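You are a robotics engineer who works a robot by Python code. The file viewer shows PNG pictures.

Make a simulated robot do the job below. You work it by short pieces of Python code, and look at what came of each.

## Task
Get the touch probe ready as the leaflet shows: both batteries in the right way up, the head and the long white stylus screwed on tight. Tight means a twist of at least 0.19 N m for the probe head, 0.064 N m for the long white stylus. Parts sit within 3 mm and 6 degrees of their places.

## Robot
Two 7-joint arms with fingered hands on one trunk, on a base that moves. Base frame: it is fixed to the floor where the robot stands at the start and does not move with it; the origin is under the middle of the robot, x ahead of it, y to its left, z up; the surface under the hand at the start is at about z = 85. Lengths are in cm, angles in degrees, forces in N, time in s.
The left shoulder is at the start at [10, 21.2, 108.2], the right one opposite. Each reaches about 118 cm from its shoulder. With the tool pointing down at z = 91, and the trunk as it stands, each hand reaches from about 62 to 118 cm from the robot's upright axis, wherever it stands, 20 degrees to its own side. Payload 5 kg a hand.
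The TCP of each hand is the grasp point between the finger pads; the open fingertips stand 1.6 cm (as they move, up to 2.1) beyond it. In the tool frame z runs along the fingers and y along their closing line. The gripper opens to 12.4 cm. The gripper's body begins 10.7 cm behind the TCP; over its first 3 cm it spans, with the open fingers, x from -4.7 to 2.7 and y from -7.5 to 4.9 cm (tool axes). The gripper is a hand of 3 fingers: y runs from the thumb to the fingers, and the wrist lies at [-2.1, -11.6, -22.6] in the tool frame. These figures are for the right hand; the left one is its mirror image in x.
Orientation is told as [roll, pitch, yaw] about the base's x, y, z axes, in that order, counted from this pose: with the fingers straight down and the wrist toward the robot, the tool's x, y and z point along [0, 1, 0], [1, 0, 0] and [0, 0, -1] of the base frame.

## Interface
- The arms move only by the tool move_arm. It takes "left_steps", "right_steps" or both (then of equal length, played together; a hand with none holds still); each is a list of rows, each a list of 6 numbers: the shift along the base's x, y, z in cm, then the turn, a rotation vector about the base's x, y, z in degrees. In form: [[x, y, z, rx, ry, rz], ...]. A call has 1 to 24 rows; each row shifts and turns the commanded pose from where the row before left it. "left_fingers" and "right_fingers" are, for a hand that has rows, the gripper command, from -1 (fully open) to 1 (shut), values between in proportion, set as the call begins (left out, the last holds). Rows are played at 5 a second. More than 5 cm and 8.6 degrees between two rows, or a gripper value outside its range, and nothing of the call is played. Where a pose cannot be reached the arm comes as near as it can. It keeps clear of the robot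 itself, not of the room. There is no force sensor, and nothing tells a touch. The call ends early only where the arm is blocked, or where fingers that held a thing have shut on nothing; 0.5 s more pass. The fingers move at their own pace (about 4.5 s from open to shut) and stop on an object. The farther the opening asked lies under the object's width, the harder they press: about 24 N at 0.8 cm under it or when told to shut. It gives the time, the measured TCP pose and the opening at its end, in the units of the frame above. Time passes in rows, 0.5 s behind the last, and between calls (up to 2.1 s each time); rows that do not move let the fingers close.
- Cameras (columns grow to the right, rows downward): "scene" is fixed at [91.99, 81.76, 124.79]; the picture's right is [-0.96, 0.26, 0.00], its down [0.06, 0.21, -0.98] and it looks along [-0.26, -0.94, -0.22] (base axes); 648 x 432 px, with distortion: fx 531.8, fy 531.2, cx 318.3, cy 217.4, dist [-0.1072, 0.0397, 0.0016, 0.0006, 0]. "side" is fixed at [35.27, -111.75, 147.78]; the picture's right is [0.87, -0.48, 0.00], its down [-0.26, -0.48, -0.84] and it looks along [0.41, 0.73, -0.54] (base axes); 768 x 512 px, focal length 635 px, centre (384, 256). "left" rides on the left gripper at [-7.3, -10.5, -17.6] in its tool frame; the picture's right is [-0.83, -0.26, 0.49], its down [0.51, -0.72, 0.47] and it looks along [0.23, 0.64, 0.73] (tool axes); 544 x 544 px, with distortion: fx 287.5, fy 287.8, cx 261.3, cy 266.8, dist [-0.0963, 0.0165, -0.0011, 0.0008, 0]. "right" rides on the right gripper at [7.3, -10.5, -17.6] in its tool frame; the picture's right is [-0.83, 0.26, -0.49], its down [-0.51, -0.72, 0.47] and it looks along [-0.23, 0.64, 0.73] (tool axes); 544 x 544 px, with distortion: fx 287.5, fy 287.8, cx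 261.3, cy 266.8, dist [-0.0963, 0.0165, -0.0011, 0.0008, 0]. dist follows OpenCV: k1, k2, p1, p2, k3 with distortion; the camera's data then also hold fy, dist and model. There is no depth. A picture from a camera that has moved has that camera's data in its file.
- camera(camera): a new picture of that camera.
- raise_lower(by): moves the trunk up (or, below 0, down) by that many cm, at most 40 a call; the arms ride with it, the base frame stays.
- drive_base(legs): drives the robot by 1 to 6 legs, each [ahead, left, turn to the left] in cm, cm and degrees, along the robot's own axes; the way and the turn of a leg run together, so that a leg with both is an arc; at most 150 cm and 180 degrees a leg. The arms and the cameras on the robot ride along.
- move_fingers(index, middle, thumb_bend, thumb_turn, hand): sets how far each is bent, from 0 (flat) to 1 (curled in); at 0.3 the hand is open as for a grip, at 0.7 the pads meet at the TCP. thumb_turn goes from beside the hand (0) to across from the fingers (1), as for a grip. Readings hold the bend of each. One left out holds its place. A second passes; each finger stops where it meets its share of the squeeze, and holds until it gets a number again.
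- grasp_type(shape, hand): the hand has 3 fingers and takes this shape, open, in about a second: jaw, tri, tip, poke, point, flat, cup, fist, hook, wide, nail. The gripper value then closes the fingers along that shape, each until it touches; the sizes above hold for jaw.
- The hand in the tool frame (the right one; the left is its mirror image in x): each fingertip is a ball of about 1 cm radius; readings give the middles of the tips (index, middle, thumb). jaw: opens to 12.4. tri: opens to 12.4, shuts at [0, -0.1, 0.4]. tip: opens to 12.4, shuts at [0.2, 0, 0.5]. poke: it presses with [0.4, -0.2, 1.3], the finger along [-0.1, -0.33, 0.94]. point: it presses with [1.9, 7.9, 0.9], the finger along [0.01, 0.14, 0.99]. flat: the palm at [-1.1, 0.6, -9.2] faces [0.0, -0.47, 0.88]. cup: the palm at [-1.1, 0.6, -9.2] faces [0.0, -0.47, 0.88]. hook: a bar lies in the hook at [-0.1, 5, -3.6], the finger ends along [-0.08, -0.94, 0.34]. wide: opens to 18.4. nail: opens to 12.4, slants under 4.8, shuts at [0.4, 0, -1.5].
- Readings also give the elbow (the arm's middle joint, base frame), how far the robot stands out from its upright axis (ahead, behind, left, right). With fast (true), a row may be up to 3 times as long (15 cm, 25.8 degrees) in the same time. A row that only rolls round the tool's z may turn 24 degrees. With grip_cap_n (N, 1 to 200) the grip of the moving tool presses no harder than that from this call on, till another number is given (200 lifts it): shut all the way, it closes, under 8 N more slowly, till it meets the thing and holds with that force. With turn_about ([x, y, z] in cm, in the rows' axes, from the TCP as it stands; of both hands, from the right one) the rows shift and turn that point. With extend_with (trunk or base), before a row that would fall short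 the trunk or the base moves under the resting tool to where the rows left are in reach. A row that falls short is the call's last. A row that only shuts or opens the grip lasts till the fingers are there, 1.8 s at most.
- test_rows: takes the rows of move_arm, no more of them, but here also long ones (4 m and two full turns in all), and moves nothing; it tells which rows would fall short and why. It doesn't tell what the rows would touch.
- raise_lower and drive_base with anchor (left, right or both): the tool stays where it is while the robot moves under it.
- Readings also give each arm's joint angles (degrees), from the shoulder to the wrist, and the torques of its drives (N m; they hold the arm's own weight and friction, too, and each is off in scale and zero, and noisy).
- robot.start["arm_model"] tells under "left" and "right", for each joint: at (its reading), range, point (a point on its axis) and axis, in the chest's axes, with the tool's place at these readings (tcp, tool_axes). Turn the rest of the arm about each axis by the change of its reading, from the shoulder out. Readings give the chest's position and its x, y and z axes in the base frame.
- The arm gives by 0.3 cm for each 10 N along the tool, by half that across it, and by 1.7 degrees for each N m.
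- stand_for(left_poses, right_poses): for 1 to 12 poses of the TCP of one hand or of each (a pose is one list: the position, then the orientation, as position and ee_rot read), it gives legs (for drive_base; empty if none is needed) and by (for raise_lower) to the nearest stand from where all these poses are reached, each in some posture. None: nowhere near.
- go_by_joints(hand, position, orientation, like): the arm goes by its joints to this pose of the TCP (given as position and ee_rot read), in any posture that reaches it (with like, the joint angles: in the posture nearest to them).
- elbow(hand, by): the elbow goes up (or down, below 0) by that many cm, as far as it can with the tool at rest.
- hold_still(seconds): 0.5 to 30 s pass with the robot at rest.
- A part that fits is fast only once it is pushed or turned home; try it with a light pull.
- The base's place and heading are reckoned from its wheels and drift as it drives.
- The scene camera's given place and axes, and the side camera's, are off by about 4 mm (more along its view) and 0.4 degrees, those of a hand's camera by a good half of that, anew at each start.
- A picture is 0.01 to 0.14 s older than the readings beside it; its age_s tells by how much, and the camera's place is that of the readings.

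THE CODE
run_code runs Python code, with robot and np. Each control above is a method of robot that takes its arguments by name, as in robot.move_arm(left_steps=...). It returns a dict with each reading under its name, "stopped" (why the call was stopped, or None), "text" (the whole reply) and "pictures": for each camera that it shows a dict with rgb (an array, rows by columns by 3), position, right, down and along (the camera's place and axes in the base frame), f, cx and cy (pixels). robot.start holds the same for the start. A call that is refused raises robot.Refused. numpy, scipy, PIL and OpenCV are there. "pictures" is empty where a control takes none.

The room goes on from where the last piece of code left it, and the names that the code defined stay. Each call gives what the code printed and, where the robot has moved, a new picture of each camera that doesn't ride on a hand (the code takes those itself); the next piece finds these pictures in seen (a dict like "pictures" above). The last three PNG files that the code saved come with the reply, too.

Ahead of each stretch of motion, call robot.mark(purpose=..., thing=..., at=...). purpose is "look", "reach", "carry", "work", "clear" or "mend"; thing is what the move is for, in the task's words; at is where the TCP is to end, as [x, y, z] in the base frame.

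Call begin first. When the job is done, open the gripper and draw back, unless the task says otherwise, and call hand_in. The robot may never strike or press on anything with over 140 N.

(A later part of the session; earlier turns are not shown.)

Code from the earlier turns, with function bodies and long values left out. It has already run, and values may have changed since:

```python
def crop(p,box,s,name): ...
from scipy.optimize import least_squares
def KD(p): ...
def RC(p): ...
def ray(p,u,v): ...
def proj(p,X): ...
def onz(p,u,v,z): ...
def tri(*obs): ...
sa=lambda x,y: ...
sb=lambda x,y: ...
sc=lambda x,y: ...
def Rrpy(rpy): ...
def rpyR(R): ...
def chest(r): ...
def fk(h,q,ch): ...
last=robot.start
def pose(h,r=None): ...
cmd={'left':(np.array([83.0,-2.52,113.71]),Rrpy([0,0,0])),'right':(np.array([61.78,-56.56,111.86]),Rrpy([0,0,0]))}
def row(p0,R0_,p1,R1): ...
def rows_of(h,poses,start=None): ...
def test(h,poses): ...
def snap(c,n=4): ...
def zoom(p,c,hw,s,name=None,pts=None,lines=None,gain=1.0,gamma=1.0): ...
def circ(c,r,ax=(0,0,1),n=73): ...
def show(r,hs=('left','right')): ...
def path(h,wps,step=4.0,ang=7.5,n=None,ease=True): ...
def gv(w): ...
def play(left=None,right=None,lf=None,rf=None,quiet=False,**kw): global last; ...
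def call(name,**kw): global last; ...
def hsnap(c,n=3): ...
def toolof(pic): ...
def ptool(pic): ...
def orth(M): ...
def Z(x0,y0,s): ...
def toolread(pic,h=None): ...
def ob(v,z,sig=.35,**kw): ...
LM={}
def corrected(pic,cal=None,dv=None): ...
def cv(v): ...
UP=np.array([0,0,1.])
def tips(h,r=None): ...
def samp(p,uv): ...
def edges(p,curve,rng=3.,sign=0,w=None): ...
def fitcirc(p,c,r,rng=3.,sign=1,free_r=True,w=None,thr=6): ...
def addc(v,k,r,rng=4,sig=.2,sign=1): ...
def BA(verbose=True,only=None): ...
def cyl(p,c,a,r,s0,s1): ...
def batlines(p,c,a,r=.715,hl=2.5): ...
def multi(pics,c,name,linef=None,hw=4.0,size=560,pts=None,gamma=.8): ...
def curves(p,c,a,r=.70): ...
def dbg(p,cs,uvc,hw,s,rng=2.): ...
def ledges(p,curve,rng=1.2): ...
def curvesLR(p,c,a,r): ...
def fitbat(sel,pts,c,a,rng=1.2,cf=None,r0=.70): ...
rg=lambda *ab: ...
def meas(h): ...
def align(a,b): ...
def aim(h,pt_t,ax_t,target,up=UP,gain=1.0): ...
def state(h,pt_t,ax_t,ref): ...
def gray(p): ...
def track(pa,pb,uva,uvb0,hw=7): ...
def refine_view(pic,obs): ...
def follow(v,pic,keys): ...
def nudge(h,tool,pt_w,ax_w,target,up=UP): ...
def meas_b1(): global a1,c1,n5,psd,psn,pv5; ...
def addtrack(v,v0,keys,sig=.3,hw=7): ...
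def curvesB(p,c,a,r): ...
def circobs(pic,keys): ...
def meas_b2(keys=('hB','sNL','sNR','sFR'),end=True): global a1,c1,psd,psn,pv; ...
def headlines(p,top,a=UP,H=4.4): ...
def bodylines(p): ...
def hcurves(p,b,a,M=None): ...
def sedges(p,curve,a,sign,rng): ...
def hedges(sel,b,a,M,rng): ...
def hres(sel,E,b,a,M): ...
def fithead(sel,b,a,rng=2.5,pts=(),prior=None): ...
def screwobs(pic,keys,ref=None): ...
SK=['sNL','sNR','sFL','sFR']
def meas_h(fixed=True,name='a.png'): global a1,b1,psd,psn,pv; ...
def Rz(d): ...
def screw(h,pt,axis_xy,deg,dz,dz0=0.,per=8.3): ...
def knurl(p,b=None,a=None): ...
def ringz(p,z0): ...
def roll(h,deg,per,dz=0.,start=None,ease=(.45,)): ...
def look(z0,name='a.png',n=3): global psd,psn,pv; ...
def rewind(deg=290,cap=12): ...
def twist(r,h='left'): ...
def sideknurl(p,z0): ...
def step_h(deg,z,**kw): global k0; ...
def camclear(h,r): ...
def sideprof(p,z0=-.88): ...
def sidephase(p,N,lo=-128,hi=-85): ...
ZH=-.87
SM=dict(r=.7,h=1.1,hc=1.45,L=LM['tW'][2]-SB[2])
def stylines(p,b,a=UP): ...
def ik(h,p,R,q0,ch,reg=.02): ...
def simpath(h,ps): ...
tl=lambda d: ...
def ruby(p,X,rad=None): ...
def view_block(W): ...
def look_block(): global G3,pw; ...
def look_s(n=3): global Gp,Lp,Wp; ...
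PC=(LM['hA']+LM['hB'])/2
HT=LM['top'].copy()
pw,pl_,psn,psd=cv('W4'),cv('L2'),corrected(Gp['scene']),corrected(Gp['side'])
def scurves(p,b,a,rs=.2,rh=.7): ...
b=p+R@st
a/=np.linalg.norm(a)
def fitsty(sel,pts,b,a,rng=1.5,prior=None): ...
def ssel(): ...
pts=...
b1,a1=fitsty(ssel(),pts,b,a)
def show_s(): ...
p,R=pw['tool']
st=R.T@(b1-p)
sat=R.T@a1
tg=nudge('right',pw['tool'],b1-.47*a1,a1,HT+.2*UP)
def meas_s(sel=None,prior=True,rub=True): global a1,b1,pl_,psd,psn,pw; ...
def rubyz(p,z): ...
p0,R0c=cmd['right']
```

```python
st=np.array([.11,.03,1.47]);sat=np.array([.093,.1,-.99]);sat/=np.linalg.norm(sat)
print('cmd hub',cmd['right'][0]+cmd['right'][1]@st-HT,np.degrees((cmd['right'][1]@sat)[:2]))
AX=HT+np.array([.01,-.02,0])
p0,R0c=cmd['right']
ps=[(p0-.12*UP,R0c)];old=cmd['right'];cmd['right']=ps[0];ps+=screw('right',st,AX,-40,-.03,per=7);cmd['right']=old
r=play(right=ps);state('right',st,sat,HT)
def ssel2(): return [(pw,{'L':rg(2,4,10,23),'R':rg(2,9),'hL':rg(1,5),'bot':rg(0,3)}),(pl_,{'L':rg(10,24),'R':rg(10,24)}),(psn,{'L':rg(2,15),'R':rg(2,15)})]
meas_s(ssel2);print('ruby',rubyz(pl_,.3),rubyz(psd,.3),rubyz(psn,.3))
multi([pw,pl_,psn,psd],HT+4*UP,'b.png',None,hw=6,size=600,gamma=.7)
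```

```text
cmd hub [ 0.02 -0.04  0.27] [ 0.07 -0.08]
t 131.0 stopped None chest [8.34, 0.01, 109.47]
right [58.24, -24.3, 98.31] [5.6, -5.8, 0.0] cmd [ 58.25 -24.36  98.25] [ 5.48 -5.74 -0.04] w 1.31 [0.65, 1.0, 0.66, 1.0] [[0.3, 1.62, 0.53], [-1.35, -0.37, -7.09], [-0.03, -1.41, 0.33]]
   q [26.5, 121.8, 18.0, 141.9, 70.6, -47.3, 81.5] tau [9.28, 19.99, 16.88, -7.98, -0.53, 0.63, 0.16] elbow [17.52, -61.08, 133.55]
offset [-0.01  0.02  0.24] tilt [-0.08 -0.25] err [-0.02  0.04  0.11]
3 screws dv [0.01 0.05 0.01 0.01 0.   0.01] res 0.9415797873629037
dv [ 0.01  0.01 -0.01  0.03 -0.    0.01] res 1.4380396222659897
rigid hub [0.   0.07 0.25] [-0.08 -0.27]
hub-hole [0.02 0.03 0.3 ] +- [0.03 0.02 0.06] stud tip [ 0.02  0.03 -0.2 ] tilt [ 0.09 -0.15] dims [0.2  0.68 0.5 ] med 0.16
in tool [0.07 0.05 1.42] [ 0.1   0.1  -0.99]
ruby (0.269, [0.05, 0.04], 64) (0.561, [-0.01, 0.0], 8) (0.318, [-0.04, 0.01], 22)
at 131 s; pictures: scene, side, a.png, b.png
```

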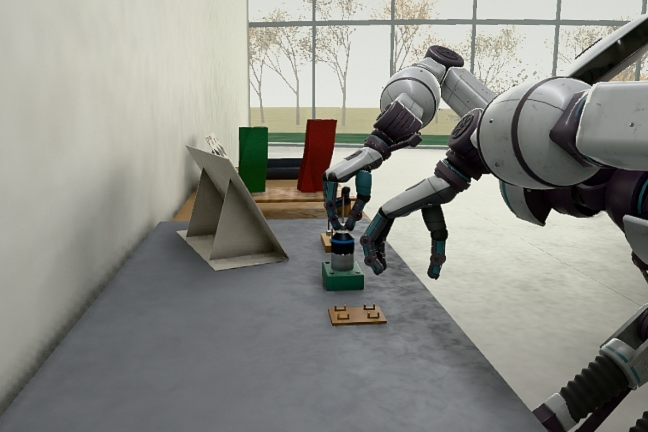

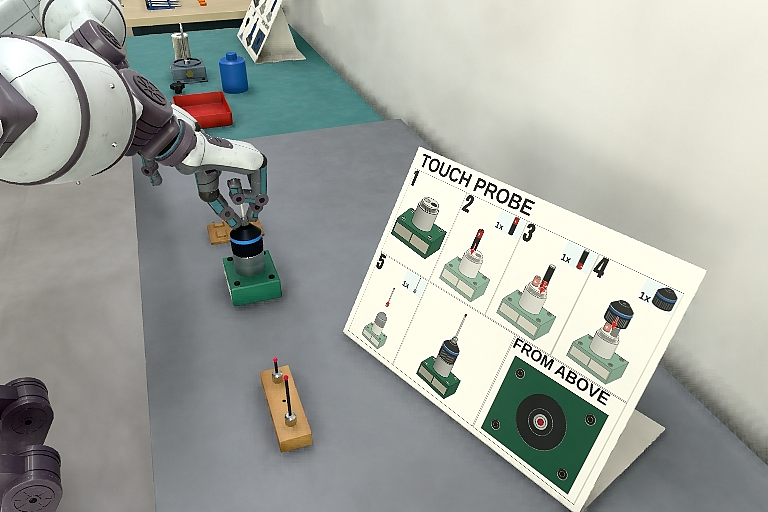

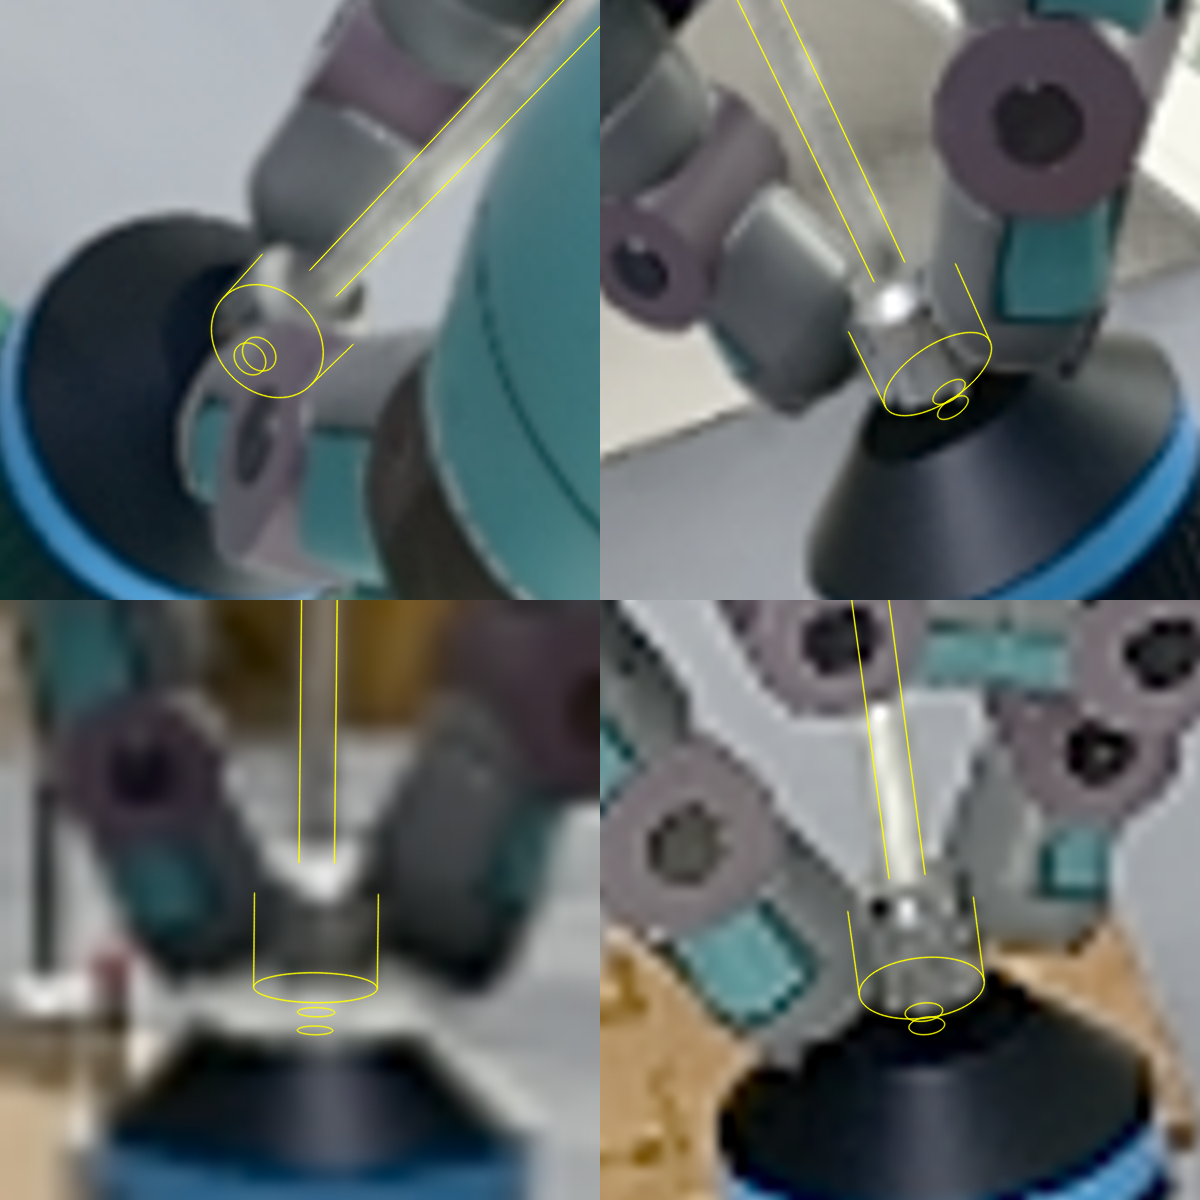

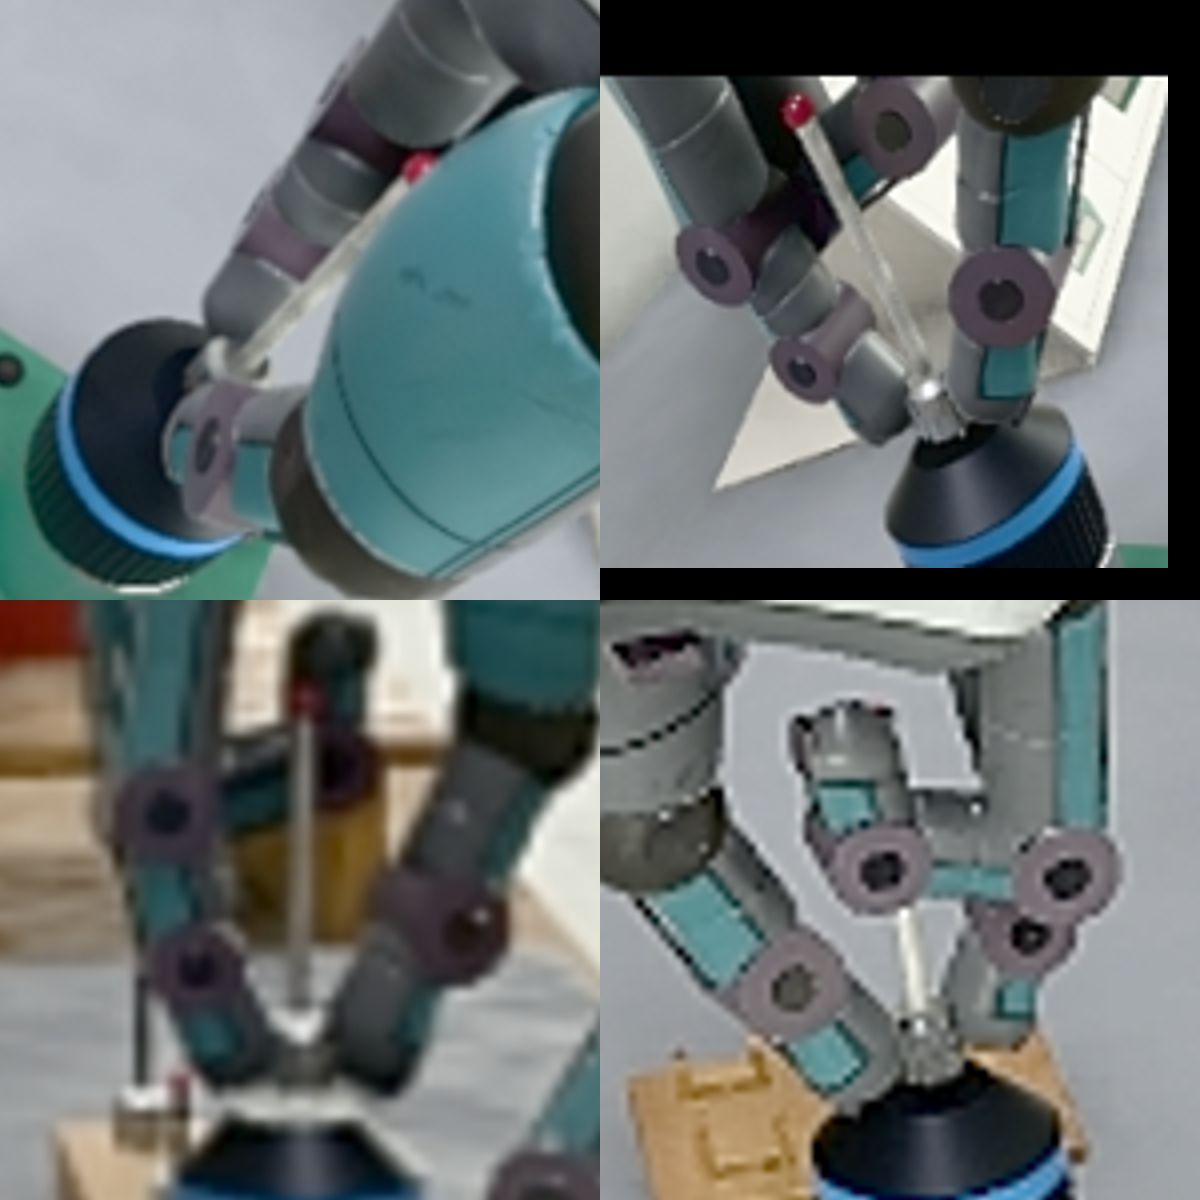

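```python
def lreg(Lpic):
    # register the parked left camera on the probe itself, against view L1
    q=corrected(Lpic);pa=cv('L1');obs=[]
    d=pa['position']-PC;d[2]=0;d/=np.linalg.norm(d);e=np.cross(UP,d)
    Xs=[LM[k] for k in ['sNL','sNR','sFL','bNR','bNL']]+[PC+(ZH+z)*UP+2.5*(np.cos(t)*d+np.sin(t)*e) for z in (0,2.6) for t in (-1.2,1.2)]
    for X in Xs:
        uv,er=track(pa,Lpic,proj(pa,X)[0],proj(q,X)[0],6)
        if er<6: obs.append((X,uv,.12))
    print(len(obs),end=' ');return refine_view(Lpic,obs)
RZ=[]
def look_r(z=.2,name='b.png',n=4):
    global pw,pl_,psn,psd
    look_s(n)
    pw=refine_view(Wp,screwobs(Wp,SK));pl_=lreg(Lp);psn,psd=corrected(Gp['scene']),corrected(Gp['side'])
    p,R=pw['tool'];print('axis in tool',R.T@(HT+z*UP-p),R.T@UP)
    o=(rubyz(pl_,z),rubyz(psd,z),rubyz(psn,z));print('ruby',*o);RZ.append((last['time_s'],o,pl_,psn,psd,pw))
    multi([pw,pl_,psn,psd],HT+3.5*UP,name,None,hw=5.8,size=600,gamma=.7)
print(rubyz(lreg(Lp),.25))
ps=screw('right',st,AX,-85,-.02,per=8);t=test('right',ps)
if 'every row is in reach' in t:
    r=play(right=ps);state('right',st,sat,HT);look_r(.25)
```

```text
8 dv [ 0.02  0.01 -0.01  0.04  0.03  0.01] res 2.983602583652356
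(0.261, [0.05, 0.04], 64)
right every row is in reach
right fingertips at the last pose, as now bent (base frame): [[58.6, -25.5, 98.0], [56.1, -23.1, 105.1], [58.1, -22.6, 97.8]]
t 133.8 stopped None chest [8.32, 0.13, 109.54]
right [58.13, -23.94, 98.49] [5.7, -5.7, -85.2] cmd [ 58.16 -23.96  98.23] [  5.48  -5.74 -85.04] w 1.31 [0.65, 1.0, 0.66, 1.0] [[0.3, 1.62, 0.53], [-1.35, -0.37, -7.09], [-0.03, -1.41, 0.33]]
   q [-0.7, 144.5, 46.3, 130.2, 99.4, -99.1, 160.9] tau [17.79, 8.07, 15.04, -8.42, -0.4, -0.83, 0.0] elbow [36.49, -46.73, 139.22]
offset [-0.01  0.02  0.38] tilt [-0.34 -0.09] err [-0.03  0.04  0.27]
2 screws dv [ 0.04  0.01 -0.03  0.   -0.01  0.01] res 0.8005490587453231
8 dv [ 0.02 -0.04 -0.01  0.01 -0.01 -0.02] res 5.866389433206129
axis in tool [0.07 0.05 1.57] [ 0.1   0.1  -0.99]
ruby (0.23, [0.05, 0.04], 26) (0.282, [-0.27, 0.07], 1) (0.224, [0.08, -0.03], 16)
at 134 s; pictures: scene, side, b.png
```

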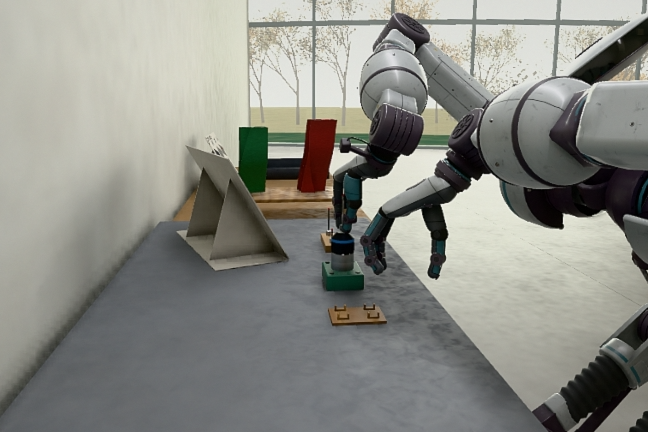

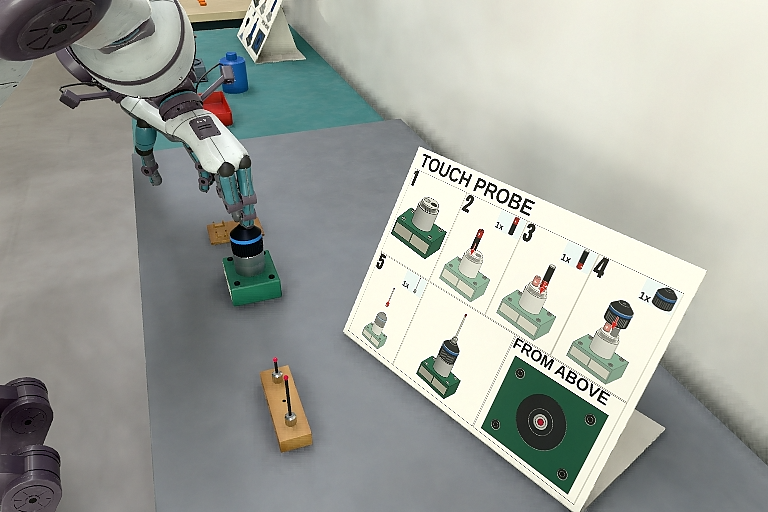

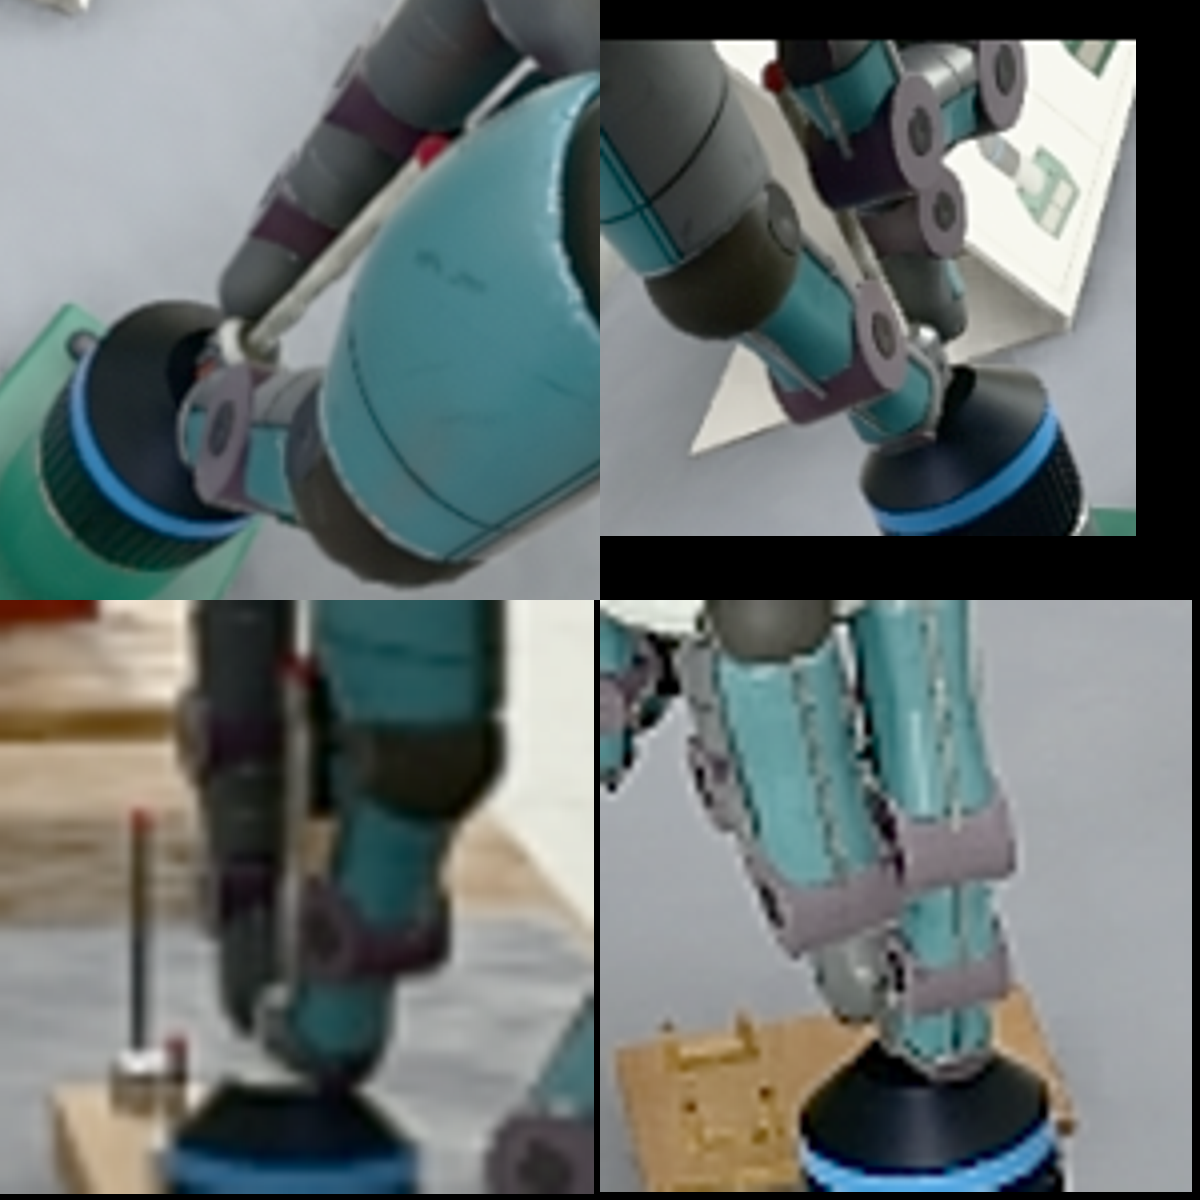

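```python
r=play(right=[cmd['right']],rf=gv(3.0));look_r(.22)
```

```text
t 135.4 stopped None chest [8.34, 0.1, 109.53]
right [58.06, -23.89, 98.29] [5.4, -5.7, -85.0] cmd [ 58.16 -23.96  98.23] [  5.48  -5.74 -85.04] w 2.9 [0.59, 0.94, 0.6, 1.0] [[0.25, 2.49, 0.49], [-1.34, -0.34, -5.95], [-0.03, -2.61, 0.34]]
   q [-0.8, 144.5, 46.2, 130.3, 99.4, -99.0, 160.7] tau [18.21, 7.79, 16.25, -10.58, -0.83, -0.87, 0.05] elbow [36.23, -46.68, 138.92]
2 screws dv [ 0.11 -0.04  0.   -0.01 -0.02 -0.  ] res 2.1788504866538303
9 dv [ 0.02 -0.07 -0.02  0.02  0.01 -0.05] res 4.183846364073673
axis in tool [0.09 0.05 1.42] [ 0.09  0.1  -0.99]
ruby (0.227, [0.02, 0.02], 37) (0.362, [-0.15, 0.04], 4) (0.244, [0.07, -0.02], 14)
at 135 s; pictures: scene, side, b.png
```

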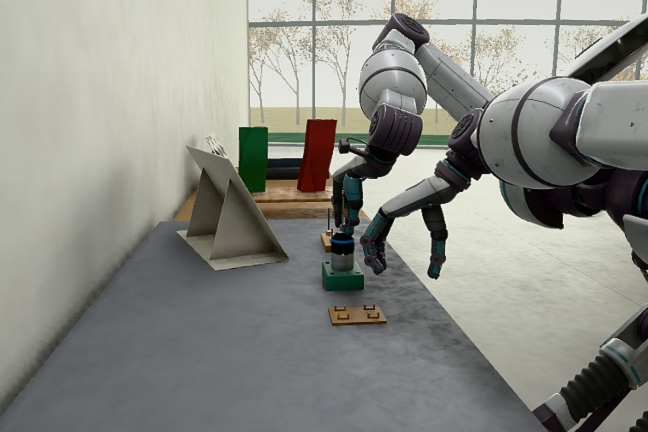

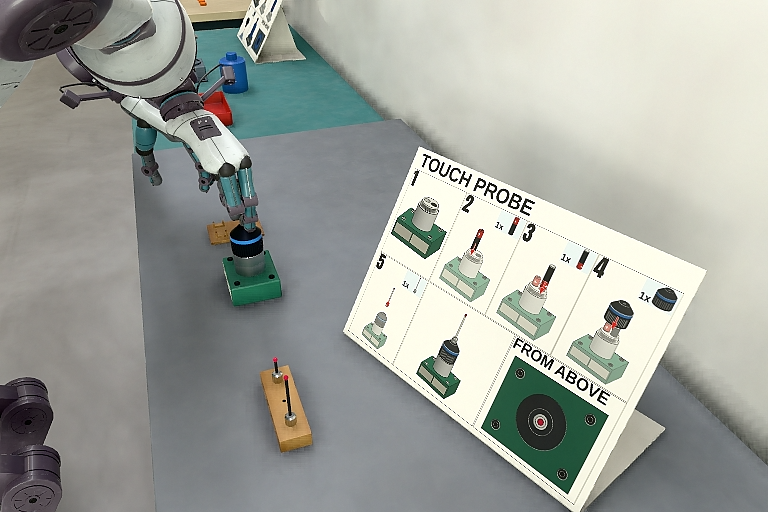

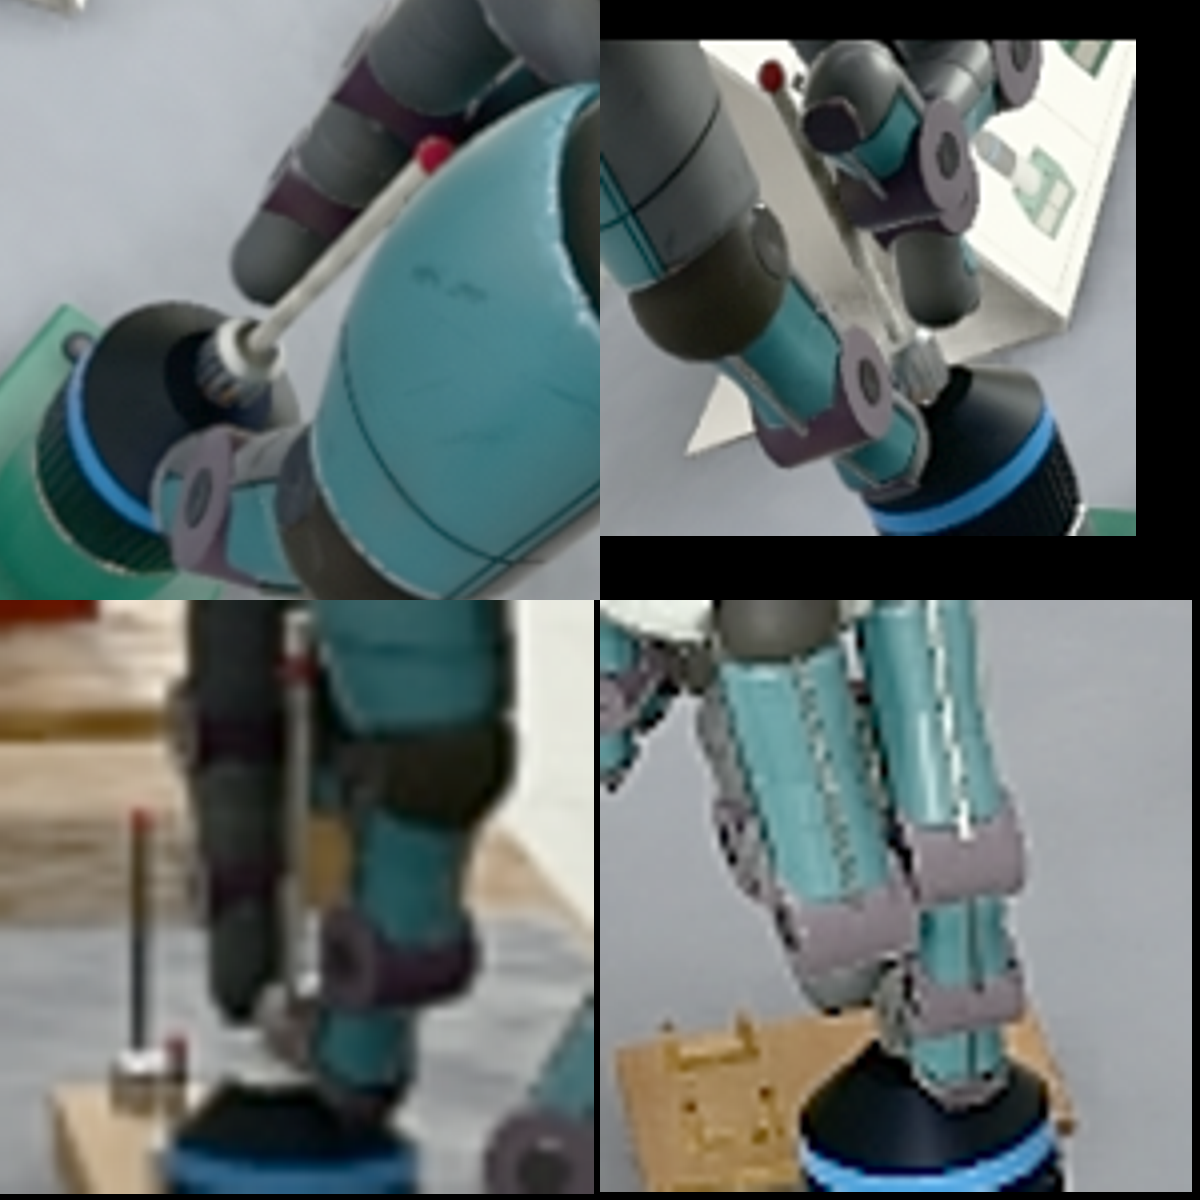

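```python
GR=np.array([.16,-.05,.48]);yaw_r=-85.04
def sweep(y1,z1,roll1=8,pitch1=-2,per=8.3,axis=None):
    global yaw_r
    axis=AX if axis is None else axis
    p0,R0c=cmd['right'];c0=p0+R0c@GR;e0=rpyR(R0c);y0=e0[2];N=int(np.ceil(abs(y1-y0)/per+1))
    w=np.ones(N);w[0]=w[-1]=.5;u=np.cumsum(w)/w.sum();out=[]
    for i,s in enumerate(u):
        k=min(1,(i+1)/min(N,4));R=Rrpy([e0[0]+(roll1-e0[0])*k,e0[1]+(pitch1-e0[1])*s,y0+(y1-y0)*s])
        c=np.r_[c0[:2]+(axis[:2]-c0[:2])*k,c0[2]+(HT[2]+z1-c0[2])*s];out.append((c-R@GR,R))
    return out
def pin():
    p,R=meas('right');print('pinch - hole',p+R@GR-HT)
ps=sweep(100,1.0);t=test('right',ps)
if 'every row is in reach' in t:
    r=play(right=ps);pin();look_r(.22,'a.png')
    if not r['stopped'] and np.linalg.norm((pw['tool'][0]+pw['tool'][1]@GR-HT)[:2])<.25:
        r=play(right=[cmd['right']],rf=1,grip_cap_n=10)
        if .9<r['right_width']<1.5:
            r=play(right=sweep(-85,.92));pin();look_r(.19,'b.png')
```

```text
right every row is in reach
right fingertips at the last pose, as now bent (base frame): [[57.9, -21.6, 97.8], [60.8, -24.2, 104.0], [59.0, -26.6, 97.7]]
t 140.7 stopped None chest [8.37, 0.04, 109.27]
right [58.47, -24.02, 98.27] [8.1, -2.4, 100.1] cmd [ 58.64 -24.04  98.14] [  8.  -2. 100.] w 2.94 [0.59, 0.93, 0.6, 1.0] [[0.25, 2.49, 0.49], [-1.23, -0.37, -5.64], [-0.03, -2.61, 0.34]]
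   q [-14.3, 117.8, 55.3, 109.8, 145.4, -72.8, -63.8] tau [18.42, 15.44, 24.45, -6.84, 1.82, 0.0, 0.28] elbow [30.76, -61.96, 122.44]
pinch - hole [-0.15 -0.02  1.11]
2 screws dv [ 0.06 -0.02 -0.   -0.01 -0.01 -0.  ] res 1.1962035943698797
7 dv [ 0.01 -0.   -0.01  0.05  0.01 -0.01] res 4.157910834582405
axis in tool [-0.06 -0.06  1.35] [ 0.14  0.04 -0.99]
Traceback (most recent call last):
  File "code70", line 16, in <module>
    r=play(right=ps);pin();look_r(.22,'a.png')
                           ~~~~~~^^^^^^^^^^^^^
  File "code68", line 17, in look_r
    o=(rubyz(pl_,z),rubyz(psd,z),rubyz(psn,z));print('ruby',*o);RZ.append((last['time_s'],o,pl_,psn,psd,pw))
                    ~~~~~^^^^^^^
  File "code66", line 5, in rubyz
    return round(float(Q[2]-HT[2]-SM['L']),3),np.round((Q-HT)[:2],2).tolist(),round(w)
                                                                              ~~~~~^^^
ValueError: cannot convert float NaN to integer
at 141 s; pictures: scene, side
```

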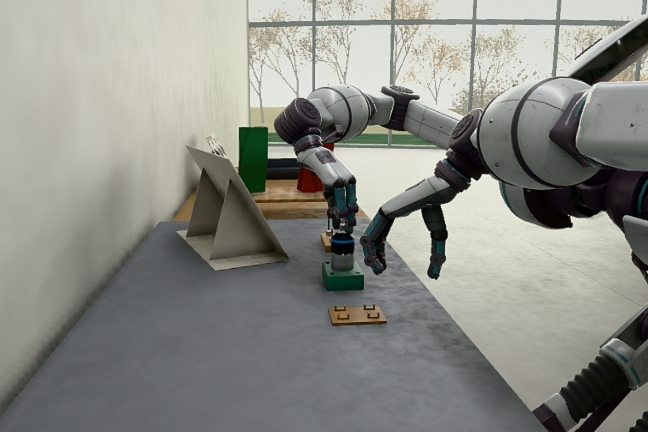

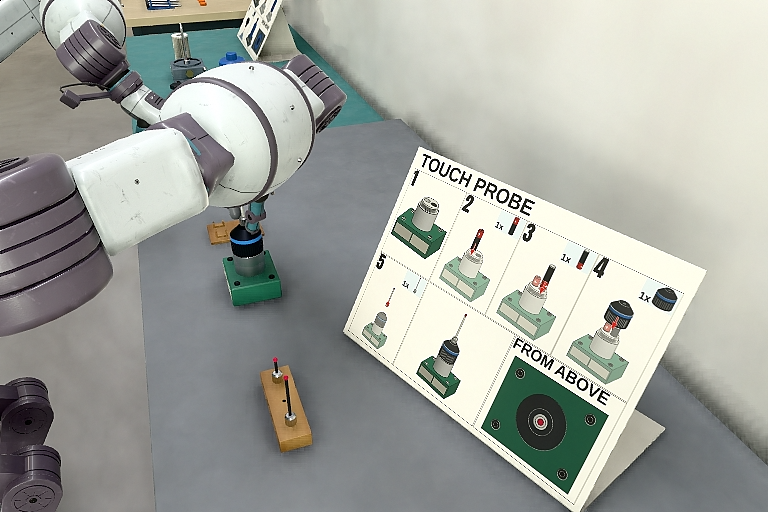

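```python
_rubyz=rubyz
def rubyz(p,z):
    try: return _rubyz(p,z)
    except Exception: return None
look_r(.22,'a.png')
r=play(right=[cmd['right']],rf=1,grip_cap_n=10)
if .9<r['right_width']<1.5:
    r=play(right=sweep(-85,.92));pin();look_r(.19,'b.png')
```

```text
2 screws dv [ 0.06 -0.02 -0.   -0.01 -0.02  0.  ] res 1.2014766076933328
7 dv [ 0.01 -0.   -0.01  0.05  0.01 -0.01] res 4.139489699709742
axis in tool [-0.06 -0.06  1.35] [ 0.14  0.04 -0.99]
ruby (0.254, [-0.04, -0.03], 62) None None
t 142.4 stopped None chest [8.39, 0.05, 109.26]
right [58.45, -23.98, 98.22] [8.3, -2.3, 100.2] cmd [ 58.64 -24.04  98.14] [  8.  -2. 100.] w 0.77 [0.66, 0.97, 0.66, 1.0] [[0.28, 1.2, 0.69], [-1.3, -0.42, -6.35], [-0.01, -1.58, 0.33]]
   q [-14.3, 117.8, 55.3, 109.8, 145.5, -72.8, -63.7] tau [18.5, 14.41, 24.97, -7.02, 1.5, 0.19, 0.01] elbow [30.76, -61.96, 122.44]
at 142 s; pictures: scene, side, a.png
```

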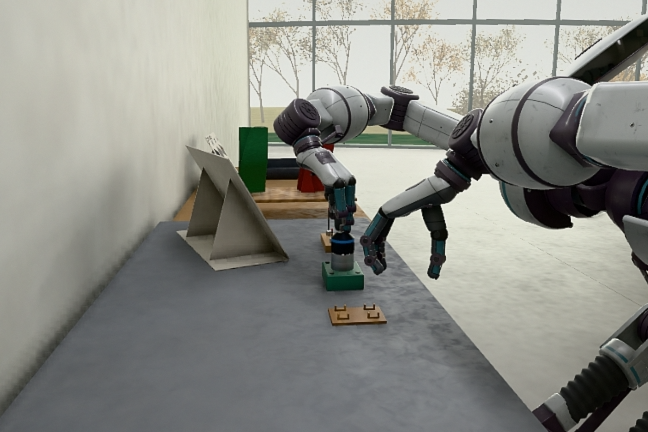

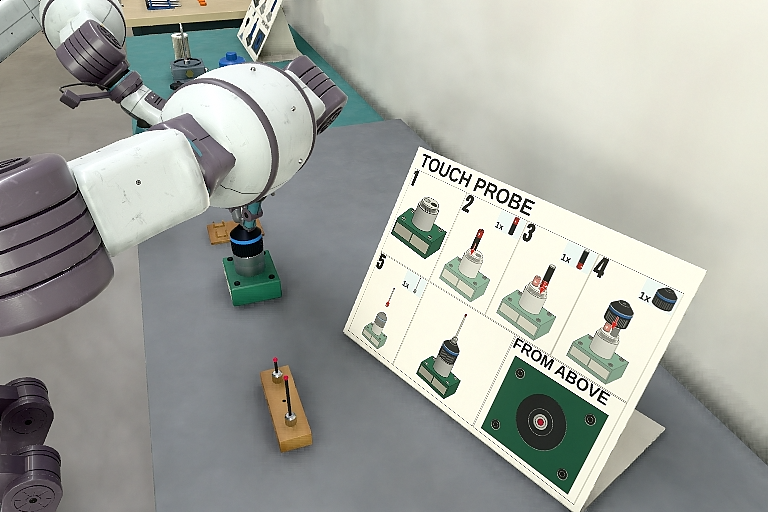

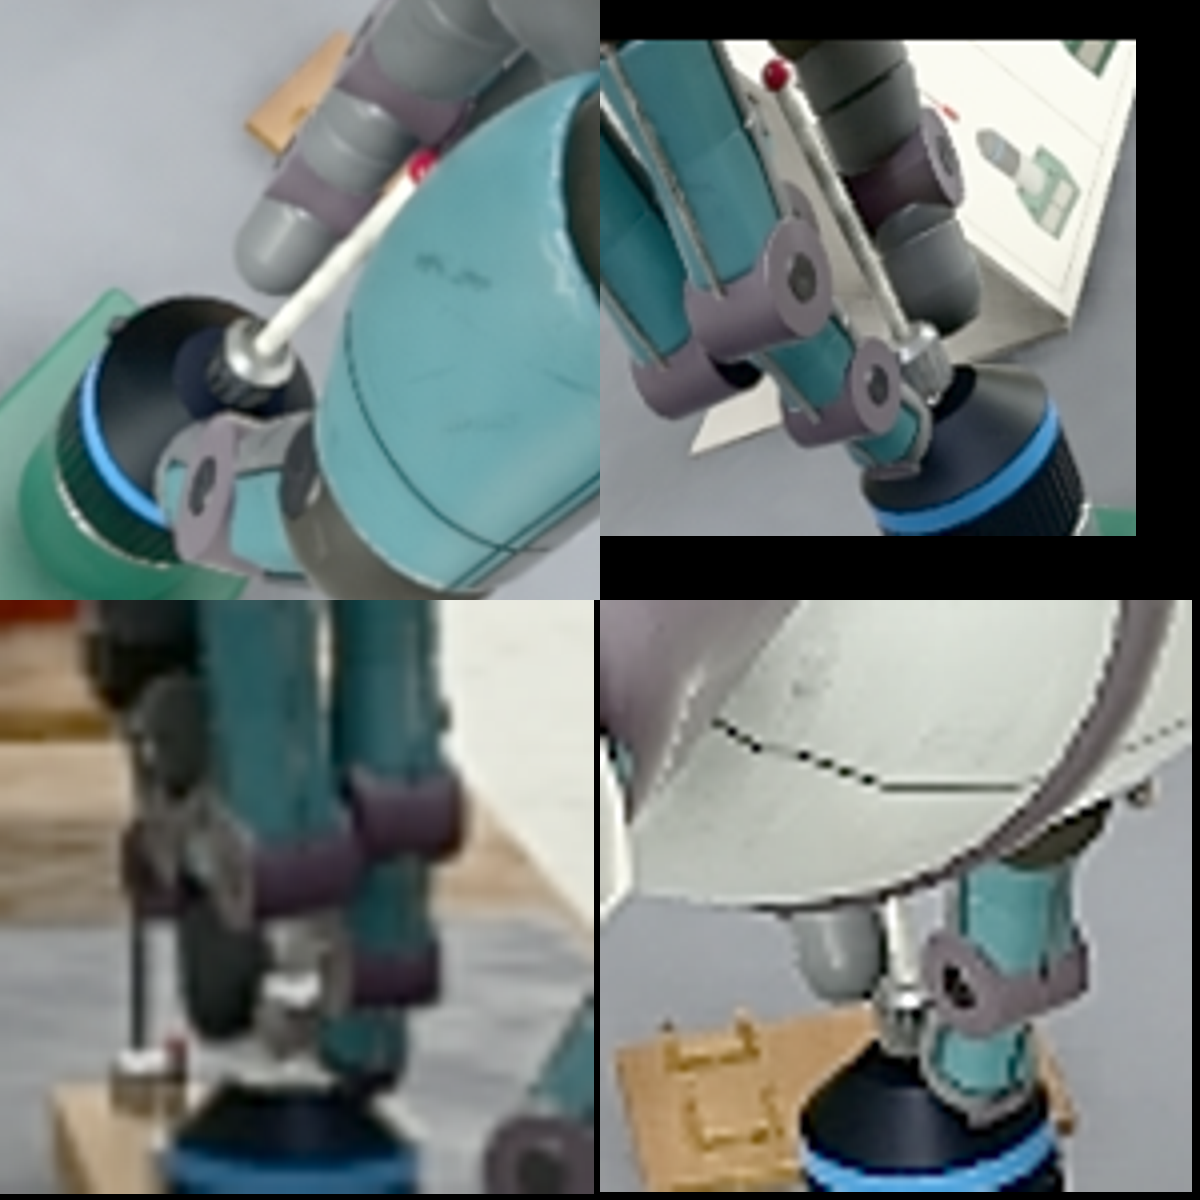

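```python
look_r(.22,'a.png')
def tipd(r): t=np.array(r['right_fingertips']);return float(np.linalg.norm(t[0]-t[2])),float(t[0,0]-t[2,0])
o=RZ[-1][1][0]
if o and np.abs(o[1]).max()<.2:
    r=play(right=sweep(-85,.92));pin();print(tipd(r));look_r(.19,'b.png')
```

```text
2 screws dv [ 0.03 -0.01  0.   -0.   -0.01  0.  ] res 0.694056463942377
7 dv [ 0.01 -0.02 -0.01  0.04  0.01 -0.01] res 2.7714796125925054
axis in tool [-0.09 -0.12  1.31] [ 0.14  0.04 -0.99]
ruby (0.274, [-0.07, -0.06], 69) None None
t 147.7 stopped None chest [8.46, 0.0, 109.3]
right [58.2, -24.28, 98.17] [8.0, -2.2, -85.3] cmd [ 58.2  -24.16  98.06] [  8.  -2. -85.] w 0.67 [0.66, 1.0, 0.66, 1.0] [[0.28, 1.2, 0.69], [-1.15, -0.28, -7.12], [-0.01, -1.58, 0.33]]
   q [0.4, 141.7, 46.1, 131.6, 98.0, -96.8, 161.6] tau [17.41, 8.84, 17.86, -8.07, 0.18, -0.68, 0.06] elbow [34.96, -48.65, 138.28]
pinch - hole [ 0.03 -0.13  1.04]
(2.8181731671421475, 0.29000000000000004)
2 screws dv [ 0.04  0.06 -0.01  0.02 -0.01  0.01] res 1.1823886963500323
8 dv [ 0.02 -0.03 -0.    0.03 -0.01 -0.05] res 4.178425313880278
axis in tool [-0.02 -0.16  1.31] [ 0.14  0.04 -0.99]
ruby (0.218, [-0.03, -0.03], 27) None (0.244, [0.07, -0.02], 9)
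at 148 s; pictures: scene, side, a.png, b.png
```

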